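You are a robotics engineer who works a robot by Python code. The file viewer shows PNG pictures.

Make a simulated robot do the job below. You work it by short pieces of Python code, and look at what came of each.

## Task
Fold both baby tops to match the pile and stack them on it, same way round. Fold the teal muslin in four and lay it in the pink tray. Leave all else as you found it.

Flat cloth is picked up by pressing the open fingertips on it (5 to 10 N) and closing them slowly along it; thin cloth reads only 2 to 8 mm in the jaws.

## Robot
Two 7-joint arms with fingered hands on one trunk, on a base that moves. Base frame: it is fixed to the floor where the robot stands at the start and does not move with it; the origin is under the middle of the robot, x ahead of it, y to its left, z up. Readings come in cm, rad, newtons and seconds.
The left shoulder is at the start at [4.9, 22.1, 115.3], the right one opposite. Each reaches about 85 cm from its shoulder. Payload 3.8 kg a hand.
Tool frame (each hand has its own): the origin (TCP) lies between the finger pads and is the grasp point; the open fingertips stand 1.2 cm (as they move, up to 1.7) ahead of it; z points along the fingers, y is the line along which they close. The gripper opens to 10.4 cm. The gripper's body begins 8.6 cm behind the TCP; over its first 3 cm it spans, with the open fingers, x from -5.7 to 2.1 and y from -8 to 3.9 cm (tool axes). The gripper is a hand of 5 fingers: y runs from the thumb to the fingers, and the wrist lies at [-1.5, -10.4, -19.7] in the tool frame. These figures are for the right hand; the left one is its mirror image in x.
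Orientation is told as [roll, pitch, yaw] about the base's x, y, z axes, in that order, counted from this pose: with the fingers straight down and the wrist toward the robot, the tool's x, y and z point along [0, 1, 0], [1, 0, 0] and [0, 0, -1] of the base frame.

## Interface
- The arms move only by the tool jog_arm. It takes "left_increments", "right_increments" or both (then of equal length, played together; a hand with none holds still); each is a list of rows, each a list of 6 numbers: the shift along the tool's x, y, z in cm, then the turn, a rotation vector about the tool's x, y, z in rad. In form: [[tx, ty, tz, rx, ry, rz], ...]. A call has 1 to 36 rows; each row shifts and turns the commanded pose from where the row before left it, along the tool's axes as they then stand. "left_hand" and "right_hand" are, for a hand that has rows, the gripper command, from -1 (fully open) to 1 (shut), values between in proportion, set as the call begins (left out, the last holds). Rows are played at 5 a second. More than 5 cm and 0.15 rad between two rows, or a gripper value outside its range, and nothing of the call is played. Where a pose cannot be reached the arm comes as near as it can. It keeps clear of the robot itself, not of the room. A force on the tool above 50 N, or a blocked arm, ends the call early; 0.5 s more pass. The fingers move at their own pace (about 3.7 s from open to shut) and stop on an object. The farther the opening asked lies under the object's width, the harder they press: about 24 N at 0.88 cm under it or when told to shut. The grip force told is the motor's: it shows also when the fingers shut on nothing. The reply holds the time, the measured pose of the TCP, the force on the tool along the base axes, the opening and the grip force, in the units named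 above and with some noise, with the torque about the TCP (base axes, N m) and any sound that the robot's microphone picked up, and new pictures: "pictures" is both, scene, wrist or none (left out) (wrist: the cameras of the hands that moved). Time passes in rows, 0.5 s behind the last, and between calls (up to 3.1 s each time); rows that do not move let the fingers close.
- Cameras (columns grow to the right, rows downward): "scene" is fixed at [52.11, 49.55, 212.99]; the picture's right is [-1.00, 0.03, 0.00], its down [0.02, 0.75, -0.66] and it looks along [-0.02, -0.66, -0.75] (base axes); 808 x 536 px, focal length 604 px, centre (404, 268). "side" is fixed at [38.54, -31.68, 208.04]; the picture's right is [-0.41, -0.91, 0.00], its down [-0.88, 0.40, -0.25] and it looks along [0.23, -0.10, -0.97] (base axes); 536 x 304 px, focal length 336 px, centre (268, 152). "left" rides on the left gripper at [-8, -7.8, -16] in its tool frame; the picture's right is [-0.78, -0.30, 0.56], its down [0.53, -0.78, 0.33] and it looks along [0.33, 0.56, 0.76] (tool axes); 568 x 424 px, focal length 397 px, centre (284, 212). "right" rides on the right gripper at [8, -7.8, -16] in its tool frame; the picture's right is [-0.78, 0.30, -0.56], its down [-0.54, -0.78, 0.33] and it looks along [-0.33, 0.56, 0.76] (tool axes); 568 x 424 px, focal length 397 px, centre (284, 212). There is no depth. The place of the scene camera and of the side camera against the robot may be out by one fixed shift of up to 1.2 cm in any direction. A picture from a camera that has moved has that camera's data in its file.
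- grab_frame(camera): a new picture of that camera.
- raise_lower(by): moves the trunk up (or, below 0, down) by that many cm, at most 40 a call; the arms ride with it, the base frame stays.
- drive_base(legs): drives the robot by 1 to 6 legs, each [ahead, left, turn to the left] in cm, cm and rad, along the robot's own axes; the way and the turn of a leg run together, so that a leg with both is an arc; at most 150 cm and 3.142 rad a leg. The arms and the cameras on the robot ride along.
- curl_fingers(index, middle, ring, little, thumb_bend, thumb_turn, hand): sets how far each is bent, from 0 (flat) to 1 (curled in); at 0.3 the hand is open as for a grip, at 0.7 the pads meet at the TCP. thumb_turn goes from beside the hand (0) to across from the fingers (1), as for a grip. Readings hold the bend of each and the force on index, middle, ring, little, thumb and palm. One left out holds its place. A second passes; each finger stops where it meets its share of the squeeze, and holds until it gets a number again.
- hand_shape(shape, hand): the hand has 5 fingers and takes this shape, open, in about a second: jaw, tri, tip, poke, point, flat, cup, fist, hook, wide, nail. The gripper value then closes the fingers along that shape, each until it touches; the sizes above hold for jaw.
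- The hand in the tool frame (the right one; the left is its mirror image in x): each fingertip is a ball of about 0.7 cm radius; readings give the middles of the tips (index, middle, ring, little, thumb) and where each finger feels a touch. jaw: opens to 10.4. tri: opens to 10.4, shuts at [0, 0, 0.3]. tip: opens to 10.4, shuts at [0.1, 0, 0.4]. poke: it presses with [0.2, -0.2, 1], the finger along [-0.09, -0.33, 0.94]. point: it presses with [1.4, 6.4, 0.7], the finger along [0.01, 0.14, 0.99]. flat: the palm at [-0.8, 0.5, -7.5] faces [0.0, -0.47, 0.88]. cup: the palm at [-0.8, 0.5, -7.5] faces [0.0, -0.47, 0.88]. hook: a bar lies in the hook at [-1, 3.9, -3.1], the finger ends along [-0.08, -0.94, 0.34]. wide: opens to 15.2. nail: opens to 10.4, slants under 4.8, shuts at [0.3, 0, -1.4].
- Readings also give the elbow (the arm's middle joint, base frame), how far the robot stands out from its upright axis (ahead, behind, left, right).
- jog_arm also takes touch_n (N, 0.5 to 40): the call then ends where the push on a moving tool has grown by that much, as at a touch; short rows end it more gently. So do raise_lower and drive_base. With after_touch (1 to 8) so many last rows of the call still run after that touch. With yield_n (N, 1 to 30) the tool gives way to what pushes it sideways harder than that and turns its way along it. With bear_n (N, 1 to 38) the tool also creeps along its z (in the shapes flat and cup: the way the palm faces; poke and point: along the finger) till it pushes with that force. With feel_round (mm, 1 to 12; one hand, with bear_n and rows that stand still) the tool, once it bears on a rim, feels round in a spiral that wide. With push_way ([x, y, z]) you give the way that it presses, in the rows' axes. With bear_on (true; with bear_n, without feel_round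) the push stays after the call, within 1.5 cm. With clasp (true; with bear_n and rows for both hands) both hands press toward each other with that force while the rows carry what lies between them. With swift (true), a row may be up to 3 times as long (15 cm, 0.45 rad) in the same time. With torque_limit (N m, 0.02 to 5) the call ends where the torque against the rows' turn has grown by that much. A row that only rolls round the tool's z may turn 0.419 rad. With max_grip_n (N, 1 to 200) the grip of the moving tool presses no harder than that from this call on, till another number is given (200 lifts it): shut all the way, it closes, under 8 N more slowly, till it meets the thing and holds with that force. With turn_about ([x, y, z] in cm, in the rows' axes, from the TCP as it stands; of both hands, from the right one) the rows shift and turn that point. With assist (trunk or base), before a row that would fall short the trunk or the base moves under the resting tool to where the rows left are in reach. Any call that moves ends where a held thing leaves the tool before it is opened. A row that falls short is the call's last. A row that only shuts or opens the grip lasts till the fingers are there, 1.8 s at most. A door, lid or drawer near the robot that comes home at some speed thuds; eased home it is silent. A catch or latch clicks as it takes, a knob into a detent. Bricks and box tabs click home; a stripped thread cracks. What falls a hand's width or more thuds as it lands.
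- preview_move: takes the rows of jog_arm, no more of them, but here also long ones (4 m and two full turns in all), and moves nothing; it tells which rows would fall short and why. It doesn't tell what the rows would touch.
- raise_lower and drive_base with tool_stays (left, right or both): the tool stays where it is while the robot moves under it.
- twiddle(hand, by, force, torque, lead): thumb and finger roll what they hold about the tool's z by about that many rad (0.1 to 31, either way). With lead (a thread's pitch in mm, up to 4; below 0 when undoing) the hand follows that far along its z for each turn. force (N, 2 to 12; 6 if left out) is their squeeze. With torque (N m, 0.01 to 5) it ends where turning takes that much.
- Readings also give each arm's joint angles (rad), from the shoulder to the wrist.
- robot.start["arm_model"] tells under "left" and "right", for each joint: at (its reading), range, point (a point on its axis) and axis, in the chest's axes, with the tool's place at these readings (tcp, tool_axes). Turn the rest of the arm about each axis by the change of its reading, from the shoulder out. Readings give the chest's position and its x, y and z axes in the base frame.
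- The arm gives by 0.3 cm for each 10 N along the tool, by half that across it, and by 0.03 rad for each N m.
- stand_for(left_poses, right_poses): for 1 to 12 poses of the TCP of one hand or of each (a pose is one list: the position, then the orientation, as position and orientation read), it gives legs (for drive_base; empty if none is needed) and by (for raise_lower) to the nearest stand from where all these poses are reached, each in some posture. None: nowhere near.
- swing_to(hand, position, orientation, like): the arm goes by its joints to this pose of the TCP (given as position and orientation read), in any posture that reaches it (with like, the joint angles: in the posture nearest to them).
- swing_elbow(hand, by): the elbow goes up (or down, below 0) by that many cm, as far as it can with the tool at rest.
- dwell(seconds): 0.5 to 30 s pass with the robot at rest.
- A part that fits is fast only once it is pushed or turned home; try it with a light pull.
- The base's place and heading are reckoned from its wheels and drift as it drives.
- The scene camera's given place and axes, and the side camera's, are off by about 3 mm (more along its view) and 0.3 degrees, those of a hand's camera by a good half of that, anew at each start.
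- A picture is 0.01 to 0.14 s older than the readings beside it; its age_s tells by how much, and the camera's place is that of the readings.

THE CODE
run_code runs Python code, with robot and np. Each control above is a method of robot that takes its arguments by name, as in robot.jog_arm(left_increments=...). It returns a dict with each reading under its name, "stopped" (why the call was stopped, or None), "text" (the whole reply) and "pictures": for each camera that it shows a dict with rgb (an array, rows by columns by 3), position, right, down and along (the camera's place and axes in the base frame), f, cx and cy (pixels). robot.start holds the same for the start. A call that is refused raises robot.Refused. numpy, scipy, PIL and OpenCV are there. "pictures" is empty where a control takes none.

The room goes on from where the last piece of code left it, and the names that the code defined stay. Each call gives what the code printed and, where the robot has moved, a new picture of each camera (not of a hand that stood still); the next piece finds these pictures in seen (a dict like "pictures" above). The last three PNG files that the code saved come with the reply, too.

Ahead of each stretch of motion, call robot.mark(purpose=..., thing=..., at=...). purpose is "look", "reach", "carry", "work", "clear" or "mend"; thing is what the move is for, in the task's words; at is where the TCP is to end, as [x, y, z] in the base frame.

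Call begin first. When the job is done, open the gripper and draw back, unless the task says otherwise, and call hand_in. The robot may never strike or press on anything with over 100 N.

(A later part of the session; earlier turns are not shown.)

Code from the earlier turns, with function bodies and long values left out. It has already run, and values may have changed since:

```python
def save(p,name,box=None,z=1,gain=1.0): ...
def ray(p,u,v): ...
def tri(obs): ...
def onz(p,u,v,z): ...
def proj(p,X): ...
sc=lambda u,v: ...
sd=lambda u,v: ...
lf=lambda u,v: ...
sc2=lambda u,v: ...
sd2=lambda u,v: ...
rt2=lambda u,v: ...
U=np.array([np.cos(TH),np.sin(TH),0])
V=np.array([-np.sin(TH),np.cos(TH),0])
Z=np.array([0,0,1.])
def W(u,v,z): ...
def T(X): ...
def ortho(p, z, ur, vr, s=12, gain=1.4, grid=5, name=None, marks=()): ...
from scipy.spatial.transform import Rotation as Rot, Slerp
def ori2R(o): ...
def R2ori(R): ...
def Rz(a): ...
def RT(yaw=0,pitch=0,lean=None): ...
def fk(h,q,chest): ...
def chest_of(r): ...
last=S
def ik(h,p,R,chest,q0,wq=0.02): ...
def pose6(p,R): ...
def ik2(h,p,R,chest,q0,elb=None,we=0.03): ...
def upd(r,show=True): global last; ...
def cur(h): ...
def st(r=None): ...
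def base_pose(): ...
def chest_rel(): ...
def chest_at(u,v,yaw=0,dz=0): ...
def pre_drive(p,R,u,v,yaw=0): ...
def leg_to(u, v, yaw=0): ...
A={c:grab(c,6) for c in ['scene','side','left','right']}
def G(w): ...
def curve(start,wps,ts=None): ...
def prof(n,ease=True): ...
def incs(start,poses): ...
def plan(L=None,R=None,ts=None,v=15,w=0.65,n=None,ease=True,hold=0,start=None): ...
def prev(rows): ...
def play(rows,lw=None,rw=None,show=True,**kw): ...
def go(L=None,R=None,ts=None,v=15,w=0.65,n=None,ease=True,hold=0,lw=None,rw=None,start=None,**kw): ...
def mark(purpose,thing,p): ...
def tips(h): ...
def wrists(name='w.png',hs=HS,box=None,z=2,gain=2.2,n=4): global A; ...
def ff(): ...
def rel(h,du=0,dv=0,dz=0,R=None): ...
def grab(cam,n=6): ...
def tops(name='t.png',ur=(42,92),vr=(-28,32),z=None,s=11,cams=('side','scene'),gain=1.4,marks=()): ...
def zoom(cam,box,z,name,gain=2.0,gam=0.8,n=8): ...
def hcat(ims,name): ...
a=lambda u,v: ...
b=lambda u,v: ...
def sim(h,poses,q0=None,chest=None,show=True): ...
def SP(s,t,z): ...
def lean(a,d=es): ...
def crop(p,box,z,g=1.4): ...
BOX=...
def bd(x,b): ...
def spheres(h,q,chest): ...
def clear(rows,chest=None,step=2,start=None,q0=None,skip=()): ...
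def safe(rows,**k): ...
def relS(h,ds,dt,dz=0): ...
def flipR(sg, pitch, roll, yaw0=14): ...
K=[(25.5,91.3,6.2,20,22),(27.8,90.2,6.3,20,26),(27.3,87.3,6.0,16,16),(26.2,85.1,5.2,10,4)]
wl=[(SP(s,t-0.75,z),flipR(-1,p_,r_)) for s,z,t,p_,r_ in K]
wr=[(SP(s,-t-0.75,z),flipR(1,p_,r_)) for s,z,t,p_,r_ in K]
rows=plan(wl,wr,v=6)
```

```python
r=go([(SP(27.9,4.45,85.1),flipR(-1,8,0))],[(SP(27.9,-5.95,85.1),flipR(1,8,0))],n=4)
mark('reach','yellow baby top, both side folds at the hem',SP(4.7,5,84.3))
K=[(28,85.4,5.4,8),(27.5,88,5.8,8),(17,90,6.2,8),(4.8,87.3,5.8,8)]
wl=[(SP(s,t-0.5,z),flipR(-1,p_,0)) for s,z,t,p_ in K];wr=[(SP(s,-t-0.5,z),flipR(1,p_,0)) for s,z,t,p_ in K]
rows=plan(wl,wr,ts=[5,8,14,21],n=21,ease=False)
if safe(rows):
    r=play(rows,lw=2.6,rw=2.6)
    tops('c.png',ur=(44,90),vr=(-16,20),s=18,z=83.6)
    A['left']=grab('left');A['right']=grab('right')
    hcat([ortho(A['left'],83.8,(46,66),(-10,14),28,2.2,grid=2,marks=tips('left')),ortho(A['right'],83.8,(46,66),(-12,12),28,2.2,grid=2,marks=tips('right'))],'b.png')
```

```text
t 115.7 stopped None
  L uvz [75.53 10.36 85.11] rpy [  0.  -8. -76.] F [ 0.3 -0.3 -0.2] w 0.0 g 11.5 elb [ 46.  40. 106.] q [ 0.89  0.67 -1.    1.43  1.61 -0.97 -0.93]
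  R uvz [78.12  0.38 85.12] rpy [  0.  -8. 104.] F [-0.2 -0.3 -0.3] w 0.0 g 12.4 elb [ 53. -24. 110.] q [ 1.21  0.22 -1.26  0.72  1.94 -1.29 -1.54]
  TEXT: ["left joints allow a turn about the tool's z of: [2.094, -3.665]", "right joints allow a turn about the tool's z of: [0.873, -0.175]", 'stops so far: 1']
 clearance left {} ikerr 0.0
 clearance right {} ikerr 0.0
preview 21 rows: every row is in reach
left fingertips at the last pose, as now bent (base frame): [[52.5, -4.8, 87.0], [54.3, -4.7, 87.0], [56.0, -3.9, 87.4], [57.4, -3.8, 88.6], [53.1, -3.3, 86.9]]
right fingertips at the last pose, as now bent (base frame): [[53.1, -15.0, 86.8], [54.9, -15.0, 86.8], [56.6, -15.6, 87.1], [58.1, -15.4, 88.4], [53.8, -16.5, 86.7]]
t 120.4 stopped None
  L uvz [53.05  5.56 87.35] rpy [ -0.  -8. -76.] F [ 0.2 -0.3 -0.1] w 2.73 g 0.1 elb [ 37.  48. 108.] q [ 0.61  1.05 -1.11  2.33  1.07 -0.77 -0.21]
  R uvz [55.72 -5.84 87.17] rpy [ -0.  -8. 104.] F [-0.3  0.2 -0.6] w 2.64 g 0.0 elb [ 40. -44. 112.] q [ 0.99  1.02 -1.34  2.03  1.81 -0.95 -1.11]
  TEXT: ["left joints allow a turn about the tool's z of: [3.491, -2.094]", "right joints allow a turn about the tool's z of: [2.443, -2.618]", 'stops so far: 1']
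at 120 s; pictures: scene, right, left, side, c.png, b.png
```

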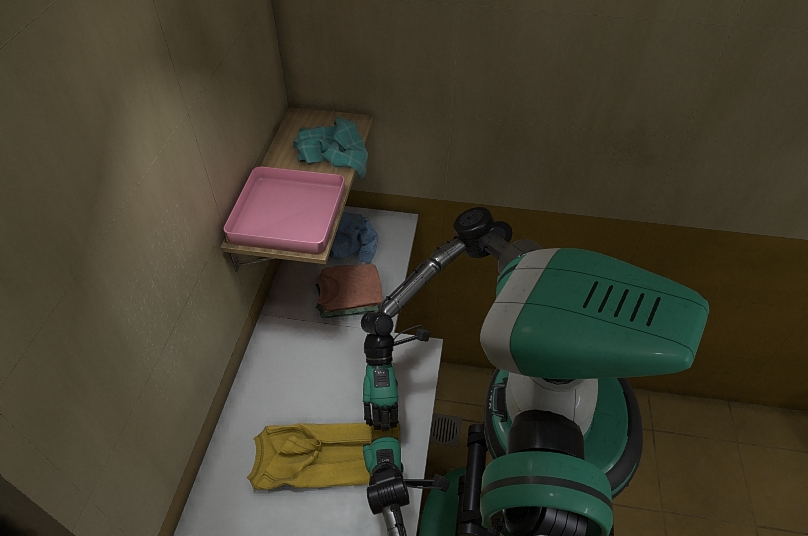

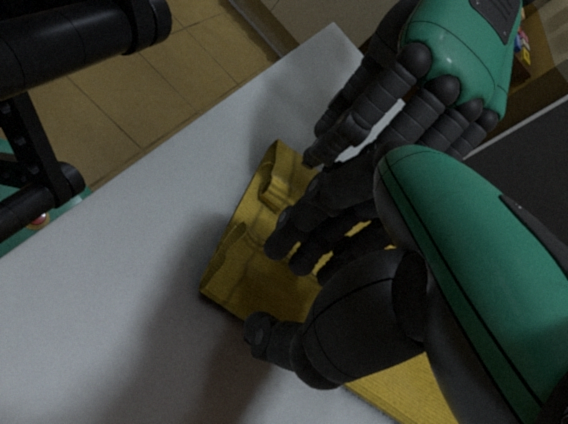

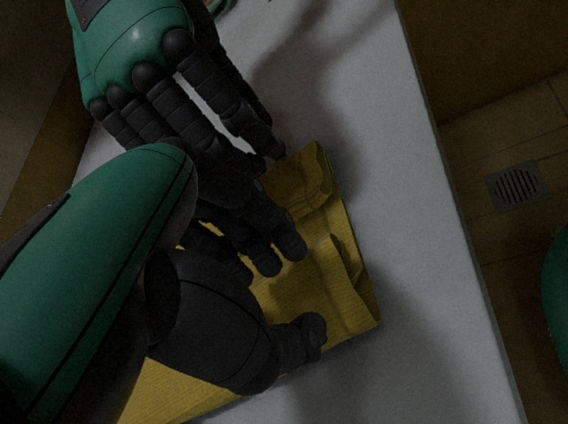

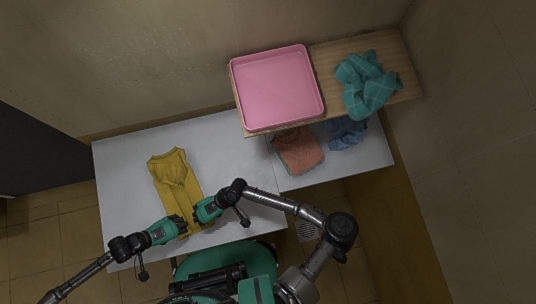

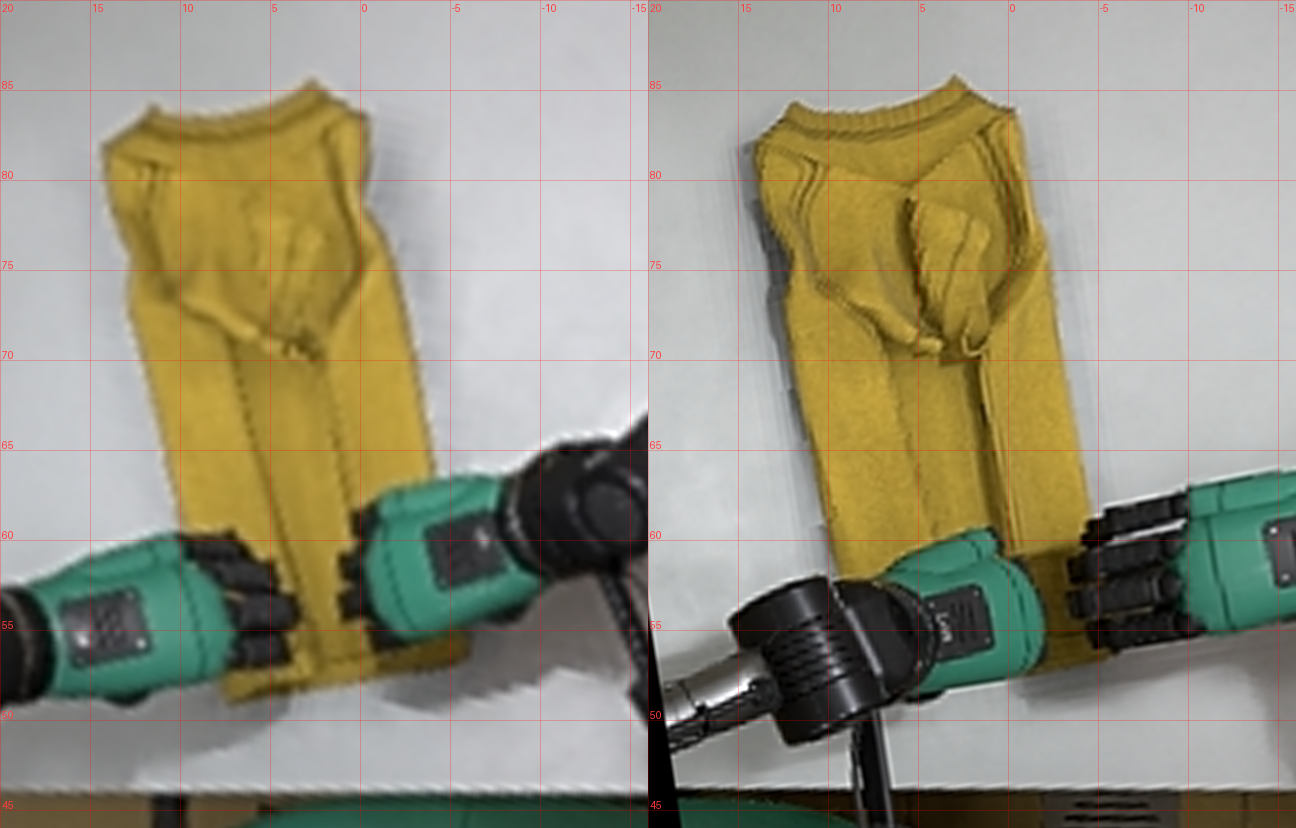

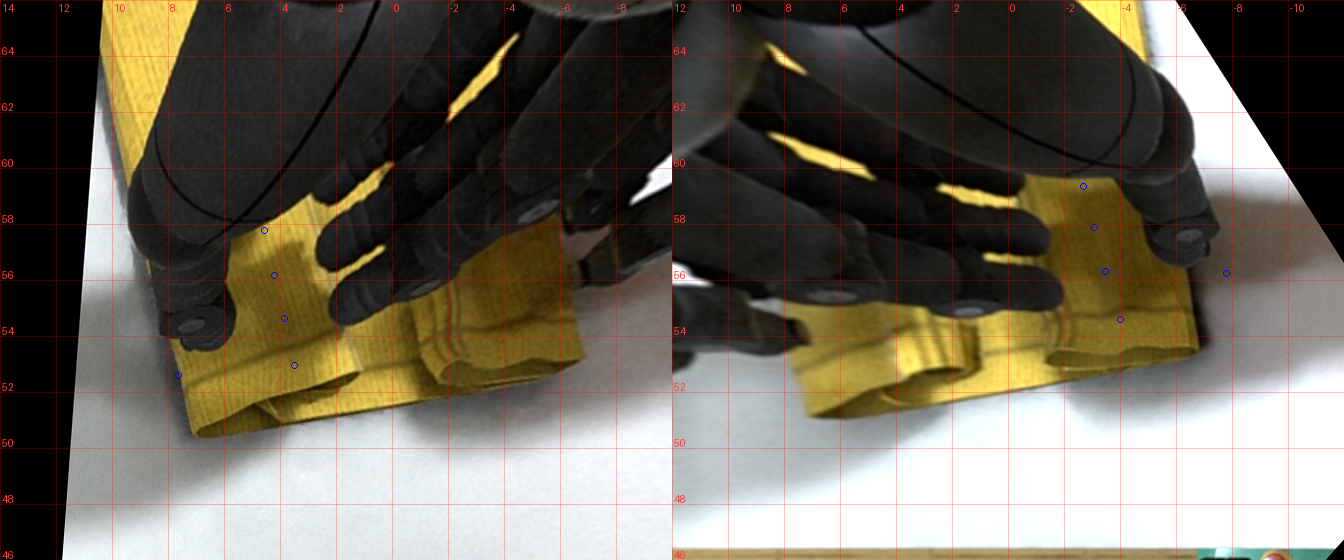

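```python
def RH(sg,pitch,roll,dy=0,yaw0=14):
    a=np.radians(yaw0);d=np.cos(a)*U+np.sin(a)*V
    return Rot.from_rotvec(np.radians(roll)*np.cross(-Z,d)).as_matrix()@RT(yaw0+sg*(90-dy),pitch)
K=[(3,86,5.4,12,0,0),(-1.6,87.5,5.7,16,0,0),(3,93.3,5.9,20,-8,0),(13,97,5.9,20,-14,4),(22.5,93.5,5.9,20,-14,10),(28.6,87,5.7,16,-12,16)]
wl=[(SP(s,t-0.2,z),RH(-1,p_,r_,dy)) for s,z,t,p_,r_,dy in K];wr=[(SP(s,-t-0.2,z),RH(1,p_,r_,dy)) for s,z,t,p_,r_,dy in K]
sim('left',wl);sim('right',wr)
print(safe(plan(wl,wr,v=10)))
```

```text
[51.  5. 86.] q [ 0.35  1.04 -0.95  2.34  1.02 -0.71 -0.32] err 0.0 elb [ 33.  48. 106.] wr [ 49.  19. 103.]
[47.  4. 88.] q [ 0.23  1.13 -0.94  2.48  0.89 -0.6  -0.23] err 0.0 elb [ 31.  49. 108.] wr [ 44.  20. 104.]
[51.  6. 93.] q [ 0.28  1.13 -0.69  2.41  1.45 -0.7  -0.44] err 0.0 elb [ 32.  50. 108.] wr [ 51.  22. 108.]
[61.  8. 97.] q [ 0.46  0.93 -0.56  2.12  1.64 -1.   -0.45] err 0.0 elb [ 36.  46. 105.] wr [ 61.  25. 111.]
[70. 10. 94.] q [ 0.6   0.78 -0.61  1.77  1.61 -1.04 -0.56] err 0.0 elb [ 40.  43. 104.] wr [ 68.  27. 108.]
[76. 12. 87.] q [ 0.69  0.64 -0.7   1.48  1.5  -1.01 -0.64] err 0.0 elb [ 43.  40. 103.] wr [ 73.  27. 103.]
[54. -5. 86.] q [ 0.55  0.95 -0.92  2.04  1.69 -1.08 -1.14] err 0.0 elb [ 36. -43. 106.] wr [ 59. -19. 103.]
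[49. -7. 88.] q [ 0.29  1.06 -0.7   2.19  1.75 -1.07 -1.2 ] err 0.0 elb [ 32. -45. 107.] wr [ 55. -21. 104.]
[54. -6. 93.] q [ 0.56  0.94 -0.74  2.03  1.93 -1.25 -1.06] err 0.0 elb [ 37. -43. 106.] wr [ 61. -21. 108.]
[64. -3. 97.] q [ 0.92  0.71 -0.9   1.65  1.98 -1.36 -0.94] err 0.0 elb [ 45. -38. 107.] wr [ 72. -19. 111.]
[73. -1. 94.] q [ 1.04  0.45 -0.94  1.19  1.89 -1.37 -1.05] err 0.0 elb [ 49. -31. 108.] wr [ 79. -17. 108.]
[79.  0. 87.] q [ 1.11  0.2  -0.94  0.72  1.75 -1.32 -1.23] err 0.0 elb [ 52. -24. 108.] wr [ 83. -14. 103.]
 clearance left {} ikerr 0.0
 clearance right {'shelf': (np.float64(0.4), 'wrist', 24), 'tray': (np.float64(2.6), 'wrist', 24), 'bracketL': (np.float64(3.5), 'wrist', 30)} ikerr 0.0
preview 39 rows: every row is in reach
left fingertips at the last pose, as now bent (base frame): [[77.0, -4.5, 87.2], [78.6, -3.9, 86.8], [80.1, -3.3, 86.9], [81.8, -2.7, 87.8], [76.0, -0.5, 86.3]]
right fingertips at the last pose, as now bent (base frame): [[77.5, -11.6, 87.2], [79.1, -12.0, 86.8], [80.7, -12.3, 86.9], [82.5, -12.8, 87.8], [77.0, -15.6, 86.3]]
False
at 120 s; pictures: scene, side
```

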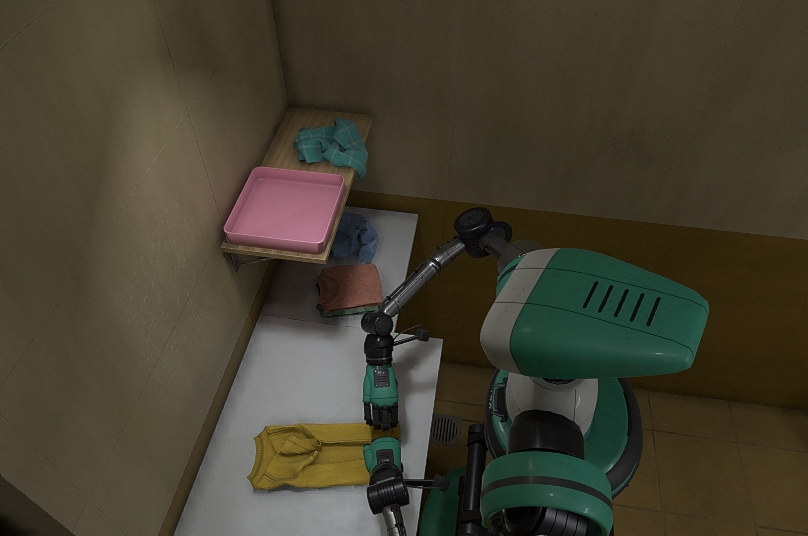

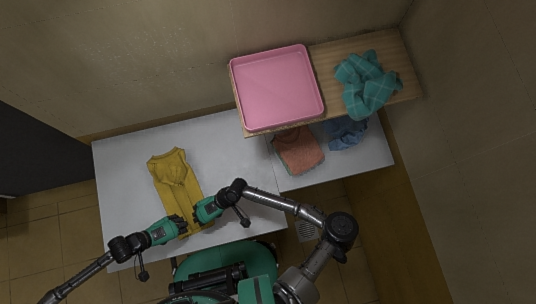

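```python
r=go([(SP(4.4,6.0,84.9),RT(-76,7))],[(SP(4.4,-5.9,85.1),RT(104,7))],n=5,hold=4,bear_n=7)
mark('work','yellow baby top, fold in half',SP(28.6,5.5,86.5))
r=go([relS('left',0,-0.6)],[relS('right',0,0.6)],n=3,ease=False,hold=4,bear_n=7,lw=0,rw=0)
print(last['left_fingertips'],last['right_fingertips'])
wrists('a.png',gain=2.0)
K=[(2.5,86,5.5,12,0,0),(-1.6,87.5,5.9,18,0,0),(3,93.2,6.2,28,-6,0),(12,96.3,6.3,34,-10,4)]
wl=[(SP(s,t,z),RH(-1,p_,r_,dy)) for s,z,t,p_,r_,dy in K];wr=[(SP(s,-t,z),RH(1,p_,r_,dy)) for s,z,t,p_,r_,dy in K]
rows=plan(wl,wr,v=9)
if safe(rows):
    r=play(rows)
    wrists('b.png',gain=2.0);tops('c.png',ur=(42,90),vr=(-16,20),s=18,z=83.6)
```

```text
t 122.3 stopped None
  L uvz [52.46  6.04 84.17] rpy [  0.  -7. -76.] F [ 1.3 -0.4  5.4] w 2.57 g 0.0 elb [ 36.  48. 107.] q [ 0.56  1.04 -1.14  2.28  1.01 -0.73 -0.24]
  R uvz [55.31 -5.15 84.25] rpy [ -0.  -7. 104.] F [ 0.1 -2.3  6.3] w 2.67 g 0.0 elb [ 41. -43. 110.] q [ 0.95  0.98 -1.37  1.99  1.74 -0.91 -1.09]
  TEXT: ["left joints allow a turn about the tool's z of: [4.538, -2.269]", "right joints allow a turn about the tool's z of: [2.443, -2.793]", 'stops so far: 1']
t 124.2 stopped None
  L uvz [52.58  5.4  84.16] rpy [  0.  -7. -76.] F [-0.2 -1.4  6.7] w 0.0 g 11.7 elb [ 36.  47. 107.] q [ 0.56  1.02 -1.15  2.27  1.   -0.74 -0.23]
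  R uvz [55.1  -4.39 84.24] rpy [ -0.  -7. 104.] F [0.3 0.9 6.7] w 0.0 g 12.0 elb [ 41. -43. 110.] q [ 0.95  0.96 -1.38  1.99  1.72 -0.9  -1.07]
  TEXT: ["left joints allow a turn about the tool's z of: [3.665, -2.269]", "right joints allow a turn about the tool's z of: [2.443, -2.793]", 'stops so far: 1']
[[-0.52, 0.4, 0.39], [1.13, 0.7, 0.38], [2.75, 0.01, 0.03], [4.33, 0.05, -1.19], [0.08, -0.88, 0.38]] [[0.51, 0.29, 0.4], [-1.07, 0.36, 0.51], [-2.64, 0.06, -0.03], [-4.26, 0.16, -1.17], [-0.07, -0.7, 0.36]]
 clearance left {} ikerr 0.0
 clearance right {'shelf': (np.float64(3.1), 'wrist', 25)} ikerr 0.0
preview 26 rows: every row is in reach
left fingertips at the last pose, as now bent (base frame): [[59.9, -3.3, 96.0], [61.5, -3.2, 95.9], [62.9, -2.3, 95.5], [64.6, -1.5, 96.3], [60.2, -2.1, 95.2]]
right fingertips at the last pose, as now bent (base frame): [[60.6, -14.9, 95.9], [62.2, -14.7, 95.5], [63.8, -15.3, 95.5], [65.5, -15.9, 96.2], [61.1, -15.7, 95.2]]
t 131.0 stopped None
  L uvz [59.78  8.32 95.96] rpy [-12. -32. -65.] F [-0.5 -0.3 -0.4] w 0.0 g 11.9 elb [ 34.  51. 112.] q [ 0.54  1.23 -0.88  2.17  2.17 -0.49 -1.  ]
  R uvz [62.91 -4.02 95.89] rpy [ 12. -33.  94.] F [-0.1 -0.1 -0.9] w 0.0 g 12.3 elb [ 43. -41. 110.] q [ 0.98  0.89 -1.15  1.67  2.39 -1.11 -1.31]
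  TEXT: ["left joints allow a turn about the tool's z of: [2.967, -0.175]", "right joints allow a turn about the tool's z of: [0.873, -2.094]", 'stops so far: 1']
at 131 s; pictures: scene, right, left, side, a.png, b.png, c.png
```

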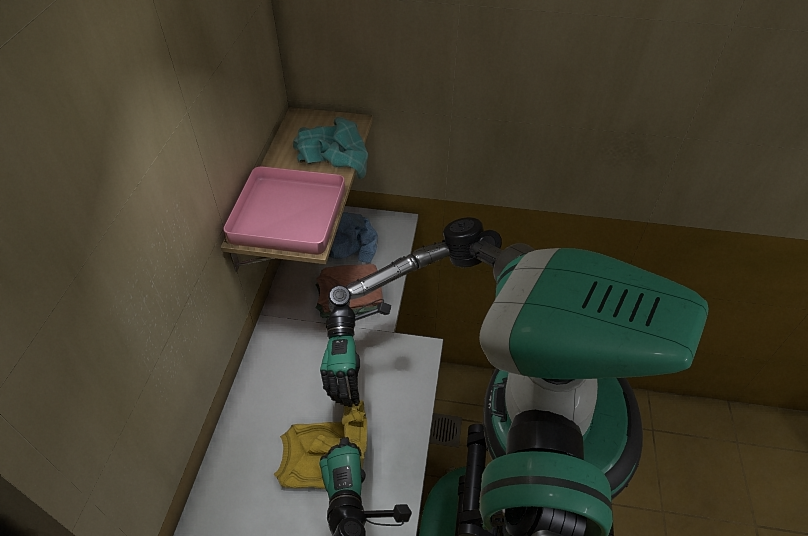

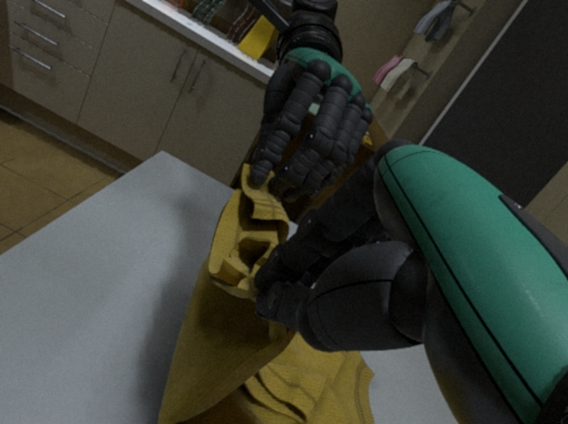

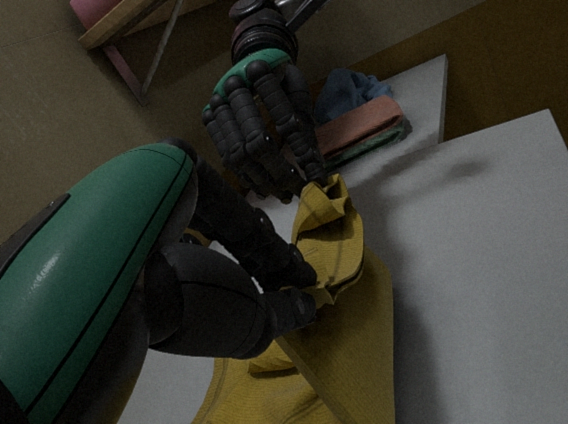

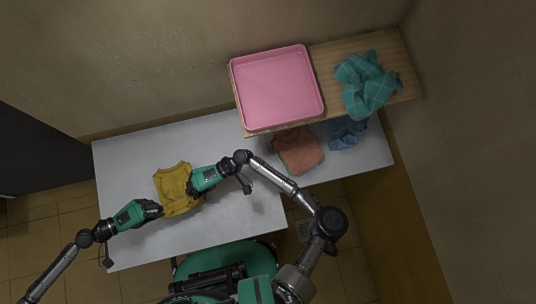

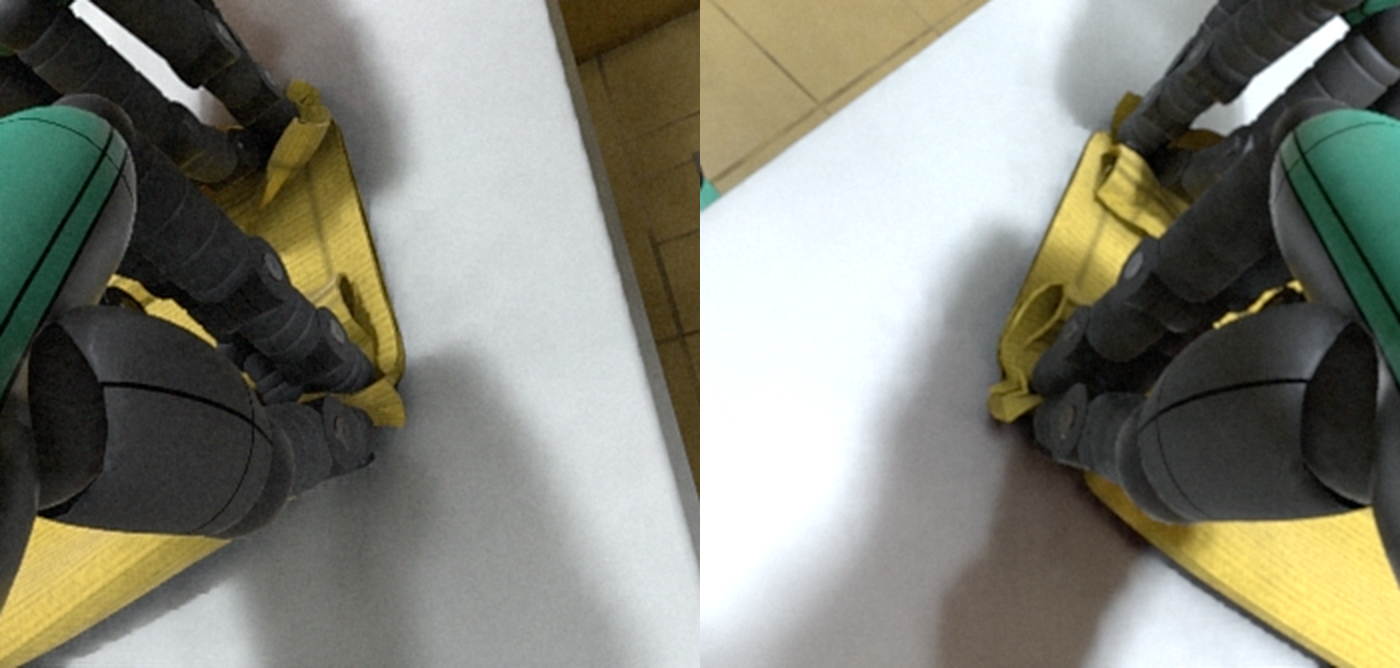

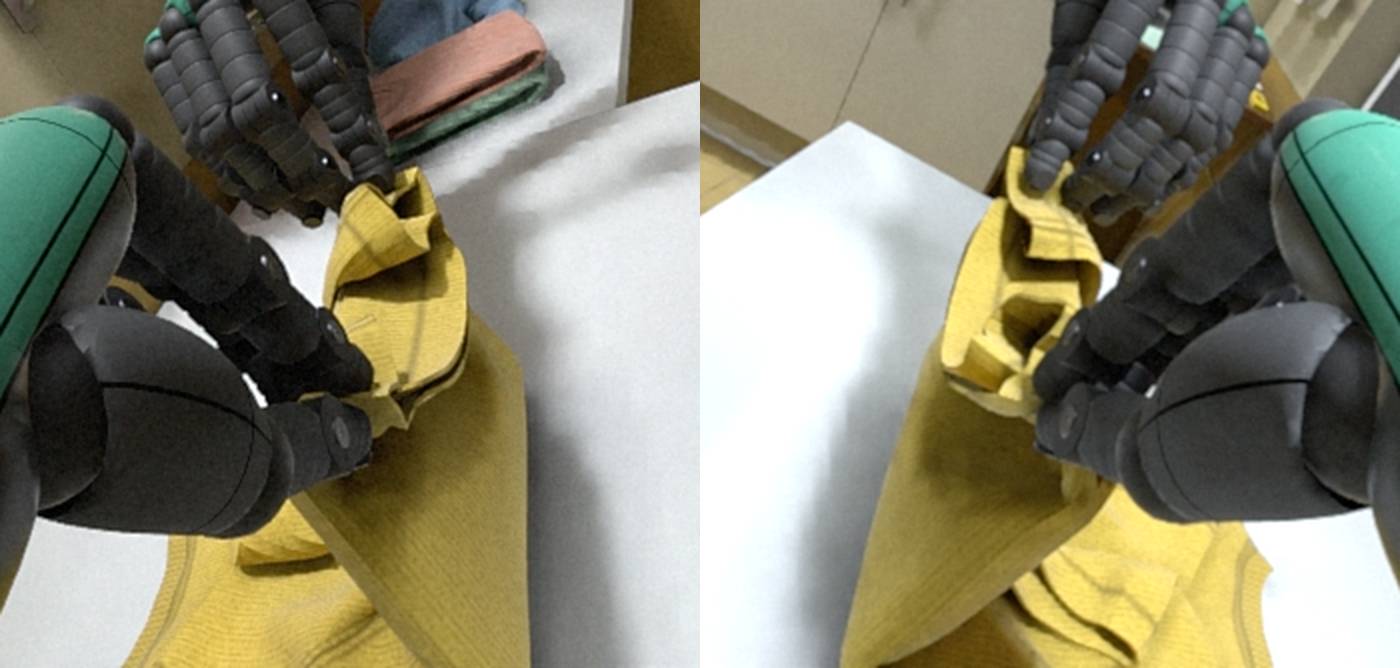

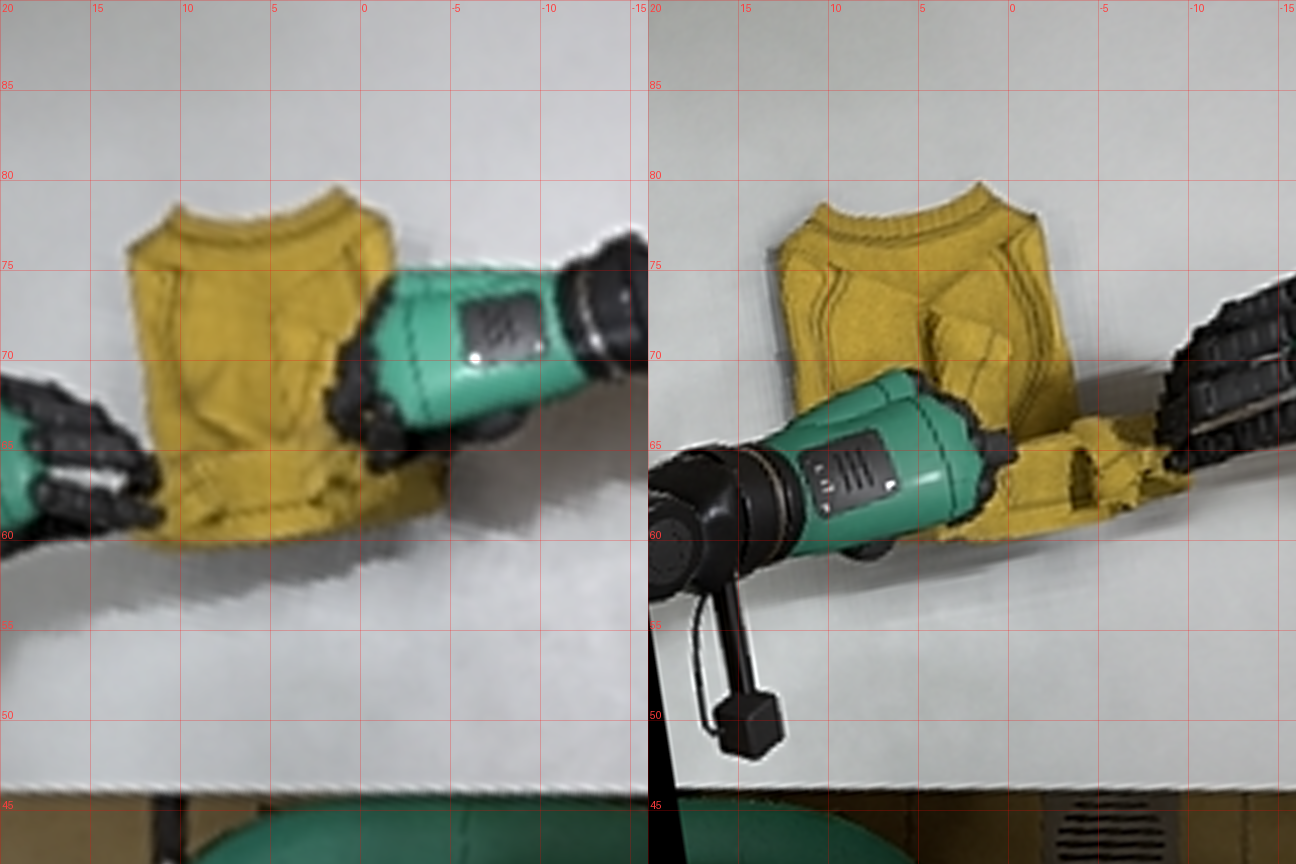

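```python
K=[(17.5,96,6.3,34,-12,6,-0.3),(23.5,92.8,6.2,30,-16,10,-0.7),(28.8,86.8,6.0,22,-18,14,-1.1)]
wl=[(SP(s,t+c,z),RH(-1,p_,r_,dy,12)) for s,z,t,p_,r_,dy,c in K];wr=[(SP(s,-t+c,z),RH(1,p_,r_,dy,12)) for s,z,t,p_,r_,dy,c in K]
rows=plan(wl,wr,v=9)
if safe(rows):
    r=play(rows)
    wrists('b.png',gain=2.0);tops('c.png',ur=(52,90),vr=(-14,20),s=19,z=84.5)
```

```text
clearance left {} ikerr 0.0
 clearance right {'shelf': (np.float64(3.2), 'wrist', 6), 'bracketL': (np.float64(0.2), 'wrist', 8)} ikerr 0.0
preview 17 rows: every row is in reach
left fingertips at the last pose, as now bent (base frame): [[76.7, -3.6, 86.7], [78.2, -3.4, 86.3], [79.5, -2.2, 86.0], [81.3, -1.4, 86.6], [76.9, -2.2, 86.1]]
right fingertips at the last pose, as now bent (base frame): [[77.3, -14.5, 86.6], [78.8, -14.7, 86.1], [80.3, -15.6, 85.9], [82.0, -16.2, 86.6], [77.5, -15.5, 86.2]]
at 131 s; pictures: scene, side
```

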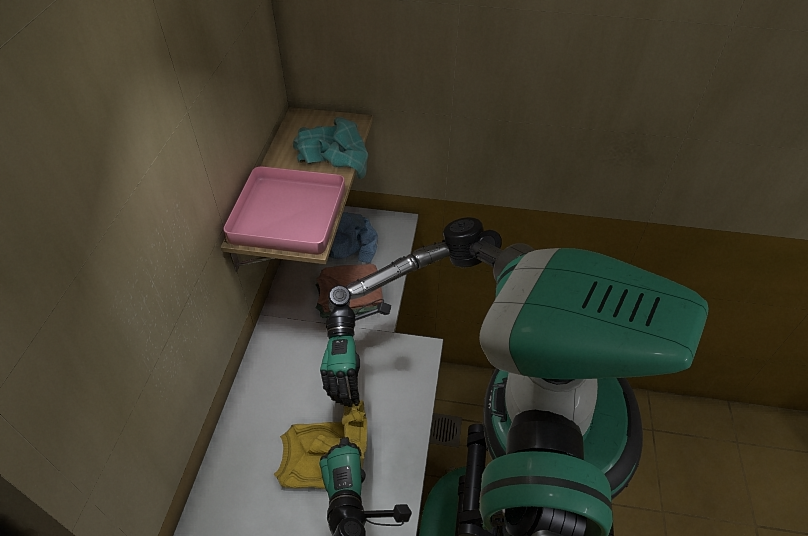

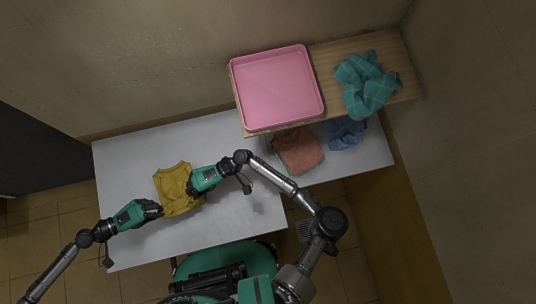

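```python
A['left']=grab('left',10);A['scene']=grab('scene',6)
hcat([crop(A['left'],(50,0,250,130),4,3.5),crop(A['scene'],(215,235,300,285),7,2.2)],'a.png')
```

```text
at 131 s; pictures: a.png
```

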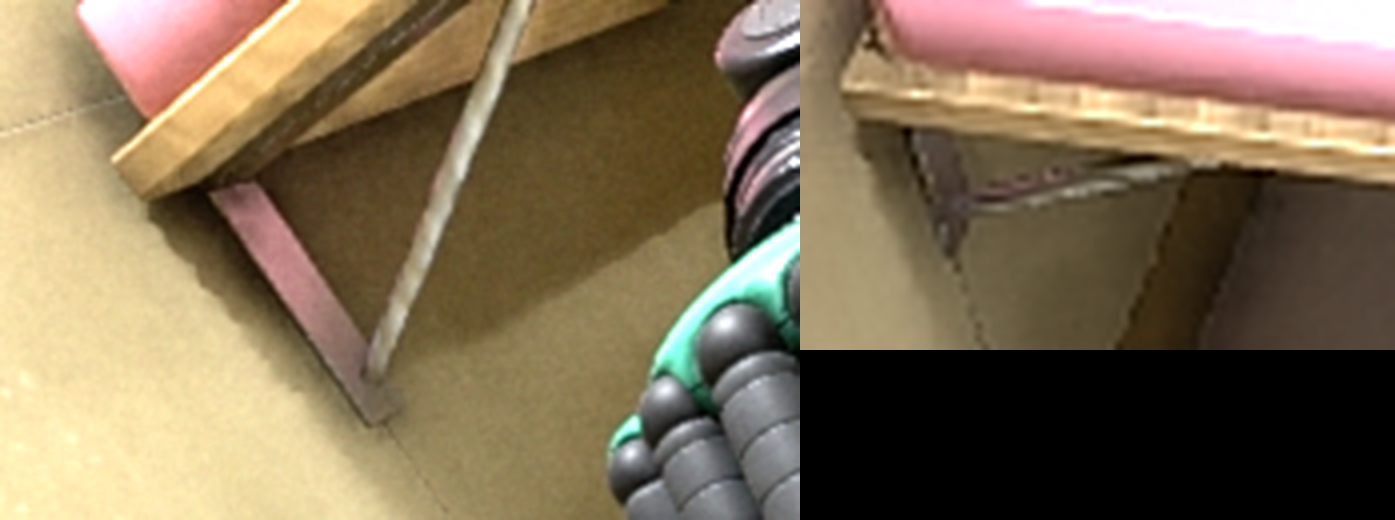

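```python
a=lambda u,v:(A['left'],50+u/4,v/4); b=lambda u,v:(A['scene'],215+(u-800)/7,235+v/7)
for k,o in {'strut foot':[a(372,375),b(965,205)],'shelf back corner top':[a(112,161),b(843,88)],'shelf back corner bottom':[a(142,200),b(852,115)]}.items():
    x,e=tri(o);print(k,T(x),e)
foot=T(tri([a(372,375),b(965,205)])[0])
def onv(p,u,v,vv):
    o,d=ray(p,u,v);return T(o+d*(vv-o@V)/(d@V))
print(onv(*a(520,5),foot[1]),onv(*b(1200,163),foot[1]))
```

```text
strut foot [ 94.72 -28.06 107.4 ] [0.13, 0.13]
shelf back corner top [ 95.08 -23.93 117.3 ] [0.12, 0.12]
shelf back corner bottom [ 95.22 -24.11 115.9 ] [0.12, 0.12]
[ 80.27 -28.06 114.21] [ 86.15 -28.06 110.79]
at 131 s; pictures: none, as the robot has not moved
```

```python
del BOX['bracketL'],BOX['bracketR']
for nm,vv in (('strutL',-28.1),('strutR',-73)):
    for i,(uu,zz) in enumerate([(92,107.2),(87,109.4),(82,111.8),(77,114)]):
        BOX[nm+str(i)]=([uu-1,vv-1.2,zz],[uu+4,vv+1.2,115.5])
if safe(rows):
    r=play(rows)
    wrists('b.png',gain=2.0);tops('c.png',ur=(52,90),vr=(-14,20),s=19,z=84.5)
```

```text
clearance left {} ikerr 0.0
 clearance right {'shelf': (np.float64(3.2), 'wrist', 6), 'strutL2': (np.float64(3.6), 'wrist', 8), 'strutL3': (np.float64(3.5), 'wrist', 6)} ikerr 0.0
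preview 17 rows: every row is in reach
left fingertips at the last pose, as now bent (base frame): [[76.7, -3.6, 86.7], [78.2, -3.4, 86.3], [79.5, -2.2, 86.0], [81.3, -1.4, 86.6], [76.9, -2.2, 86.1]]
right fingertips at the last pose, as now bent (base frame): [[77.3, -14.5, 86.6], [78.8, -14.7, 86.1], [80.3, -15.6, 85.9], [82.0, -16.2, 86.6], [77.5, -15.5, 86.2]]
t 135.0 stopped None
  L uvz [76.31 11.05 86.76] rpy [-18. -17. -58.] F [-0.2 -0.3 -0.4] w 0.0 g 11.5 elb [ 45.  42. 108.] q [ 0.93  0.74 -1.09  1.34  2.   -0.85 -0.85]
  R uvz [79.16 -0.69 86.73] rpy [ 19. -17.  82.] F [-0.1 -0.1 -0.2] w 0.0 g 11.8 elb [ 53. -22. 111.] q [ 1.24  0.15 -1.26  0.42  2.2  -1.35 -1.38]
  TEXT: ["left joints allow a turn about the tool's z of: [1.047, -0.524]", "right joints allow a turn about the tool's z of: [2.793, 0.0]", 'stops so far: 1']
at 135 s; pictures: scene, right, left, side, b.png, c.png
```

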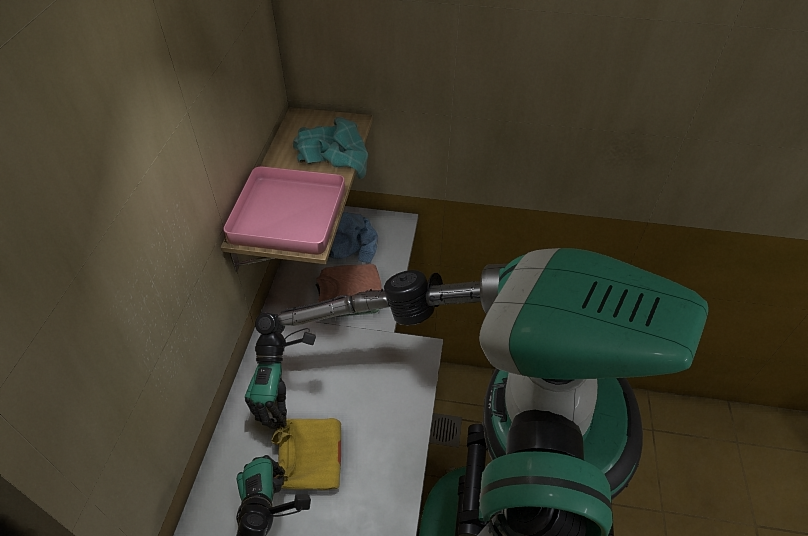

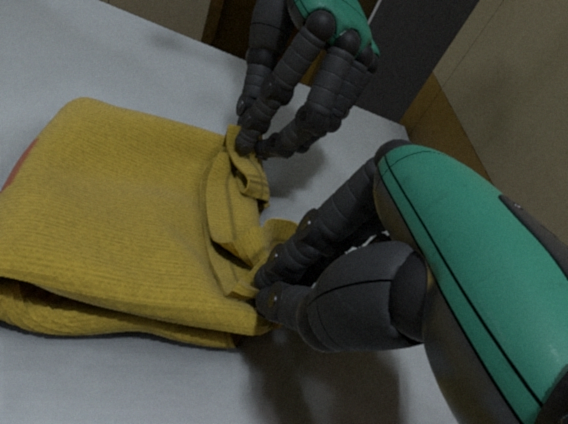

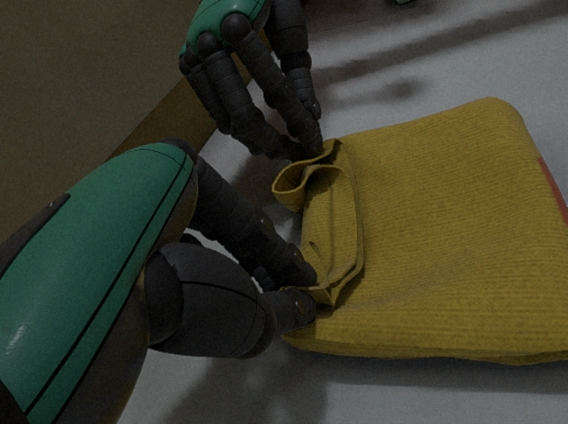

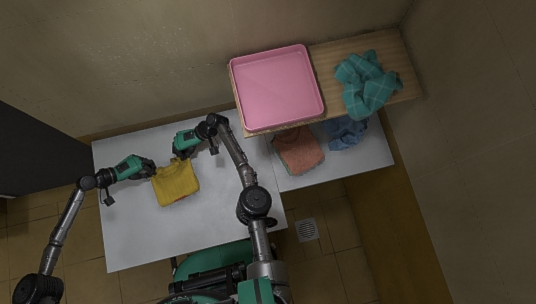

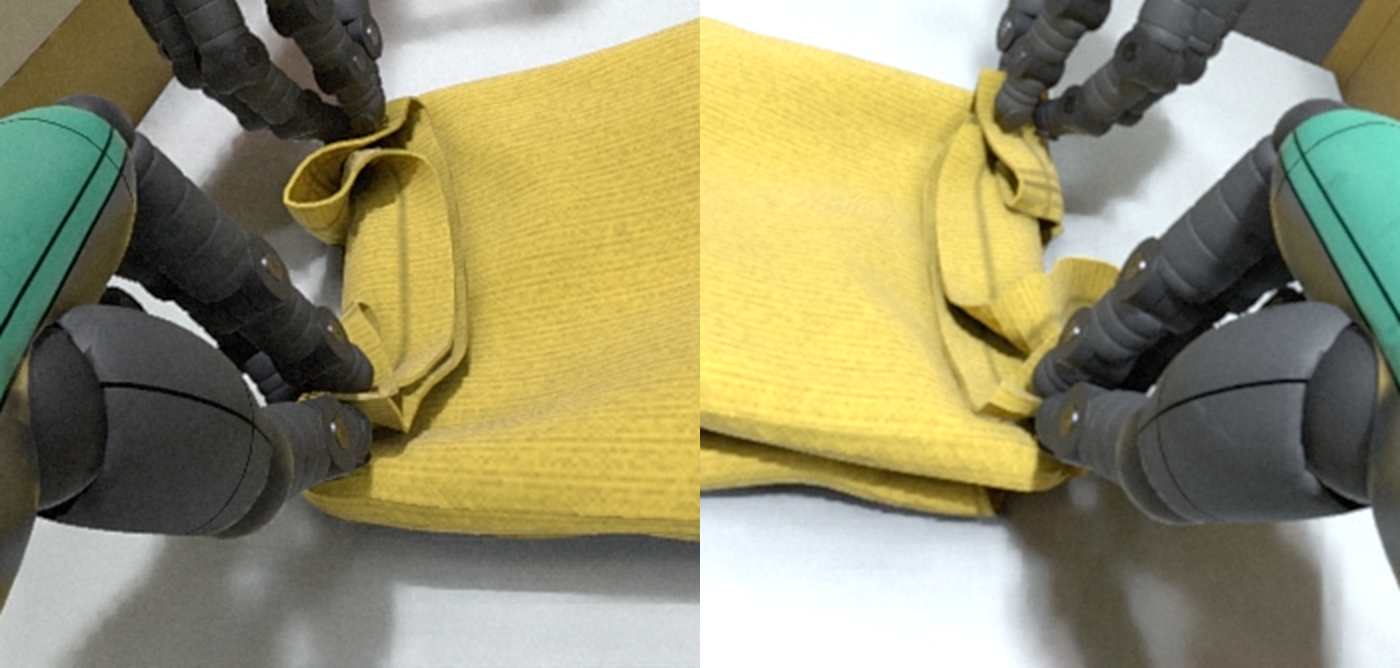

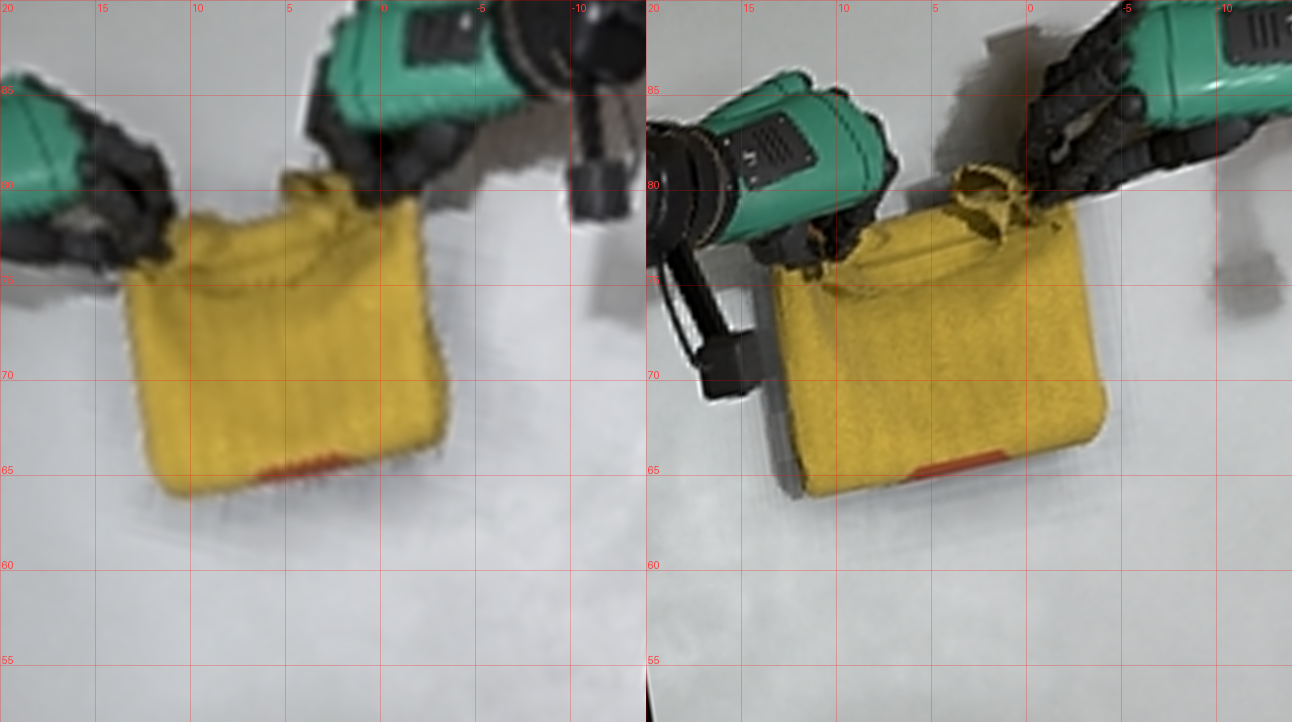

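```python
K=[(25,89.8,6.1,24,-18,14,-1.0),(26.2,86.7,5.9,20,-22,14,-1.1)]
wl=[(SP(s,t+c,z),RH(-1,p_,r_,dy,12)) for s,z,t,p_,r_,dy,c in K];wr=[(SP(s,-t+c,z),RH(1,p_,r_,dy,12)) for s,z,t,p_,r_,dy,c in K]
rows=plan(wl,wr,v=6)
if safe(rows):
    r=play(rows)
    mark('clear','yellow baby top',SP(29,7,90))
    K=[(26.4,86.9,6.3,14,-20,14,-1.1),(28.8,87.0,6.6,12,-14,16,-1.1)]
    wl=[(SP(s,t+c,z),RH(-1,p_,r_,dy,12)) for s,z,t,p_,r_,dy,c in K];wr=[(SP(s,-t+c,z),RH(1,p_,r_,dy,12)) for s,z,t,p_,r_,dy,c in K]
    r=go(wl,wr,n=9,lw=2.6,rw=2.6)
    wrists('b.png',gain=2.0);tops('c.png',ur=(52,90),vr=(-14,20),s=19,z=84.5)
```

```text
clearance left {} ikerr 0.0
 clearance right {} ikerr 0.0
preview 13 rows: every row is in reach
left fingertips at the last pose, as now bent (base frame): [[74.1, -3.9, 86.6], [75.6, -3.7, 86.2], [76.9, -2.5, 85.7], [78.7, -1.8, 86.3], [74.3, -2.5, 86.1]]
right fingertips at the last pose, as now bent (base frame): [[74.8, -14.6, 86.6], [76.2, -14.7, 86.0], [77.7, -15.6, 85.8], [79.5, -16.2, 86.3], [75.0, -15.5, 86.2]]
t 138.1 stopped None
  L uvz [73.9  10.33 86.69] rpy [-22. -14. -57.] F [-0.5 -0.5  0.1] w 0.0 g 12.4 elb [ 45.  42. 108.] q [ 0.92  0.76 -1.1   1.4   1.97 -0.89 -0.75]
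  R uvz [76.7  -1.07 86.71] rpy [ 22. -13.  82.] F [ 0.2 -0.2 -0.1] w 0.0 g 12.2 elb [ 53. -25. 111.] q [ 1.22  0.26 -1.33  0.64  2.2  -1.32 -1.23]
  TEXT: ["left joints allow a turn about the tool's z of: [1.047, -3.491]", "right joints allow a turn about the tool's z of: [2.967, 0.0]", 'stops so far: 1']
t 140.5 stopped None
  L uvz [76.25 11.55 87.03] rpy [-13.  -8. -60.] F [-0.1  0.   0. ] w 2.64 g 0.0 elb [ 47.  42. 110.] q [ 1.05  0.75 -1.2   1.39  1.81 -0.89 -0.66]
  R uvz [79.43 -1.26 86.98] rpy [13. -8. 84.] F [ 0.1 -0.2 -0.2] w 2.64 g 0.1 elb [ 53. -25. 112.] q [ 1.27  0.24 -1.36  0.66  2.09 -1.24 -1.23]
  TEXT: ["left joints allow a turn about the tool's z of: [1.047, -3.316]", "right joints allow a turn about the tool's z of: [2.793, 0.0]", 'stops so far: 1']
at 140 s; pictures: scene, right, left, side, b.png, c.png
```

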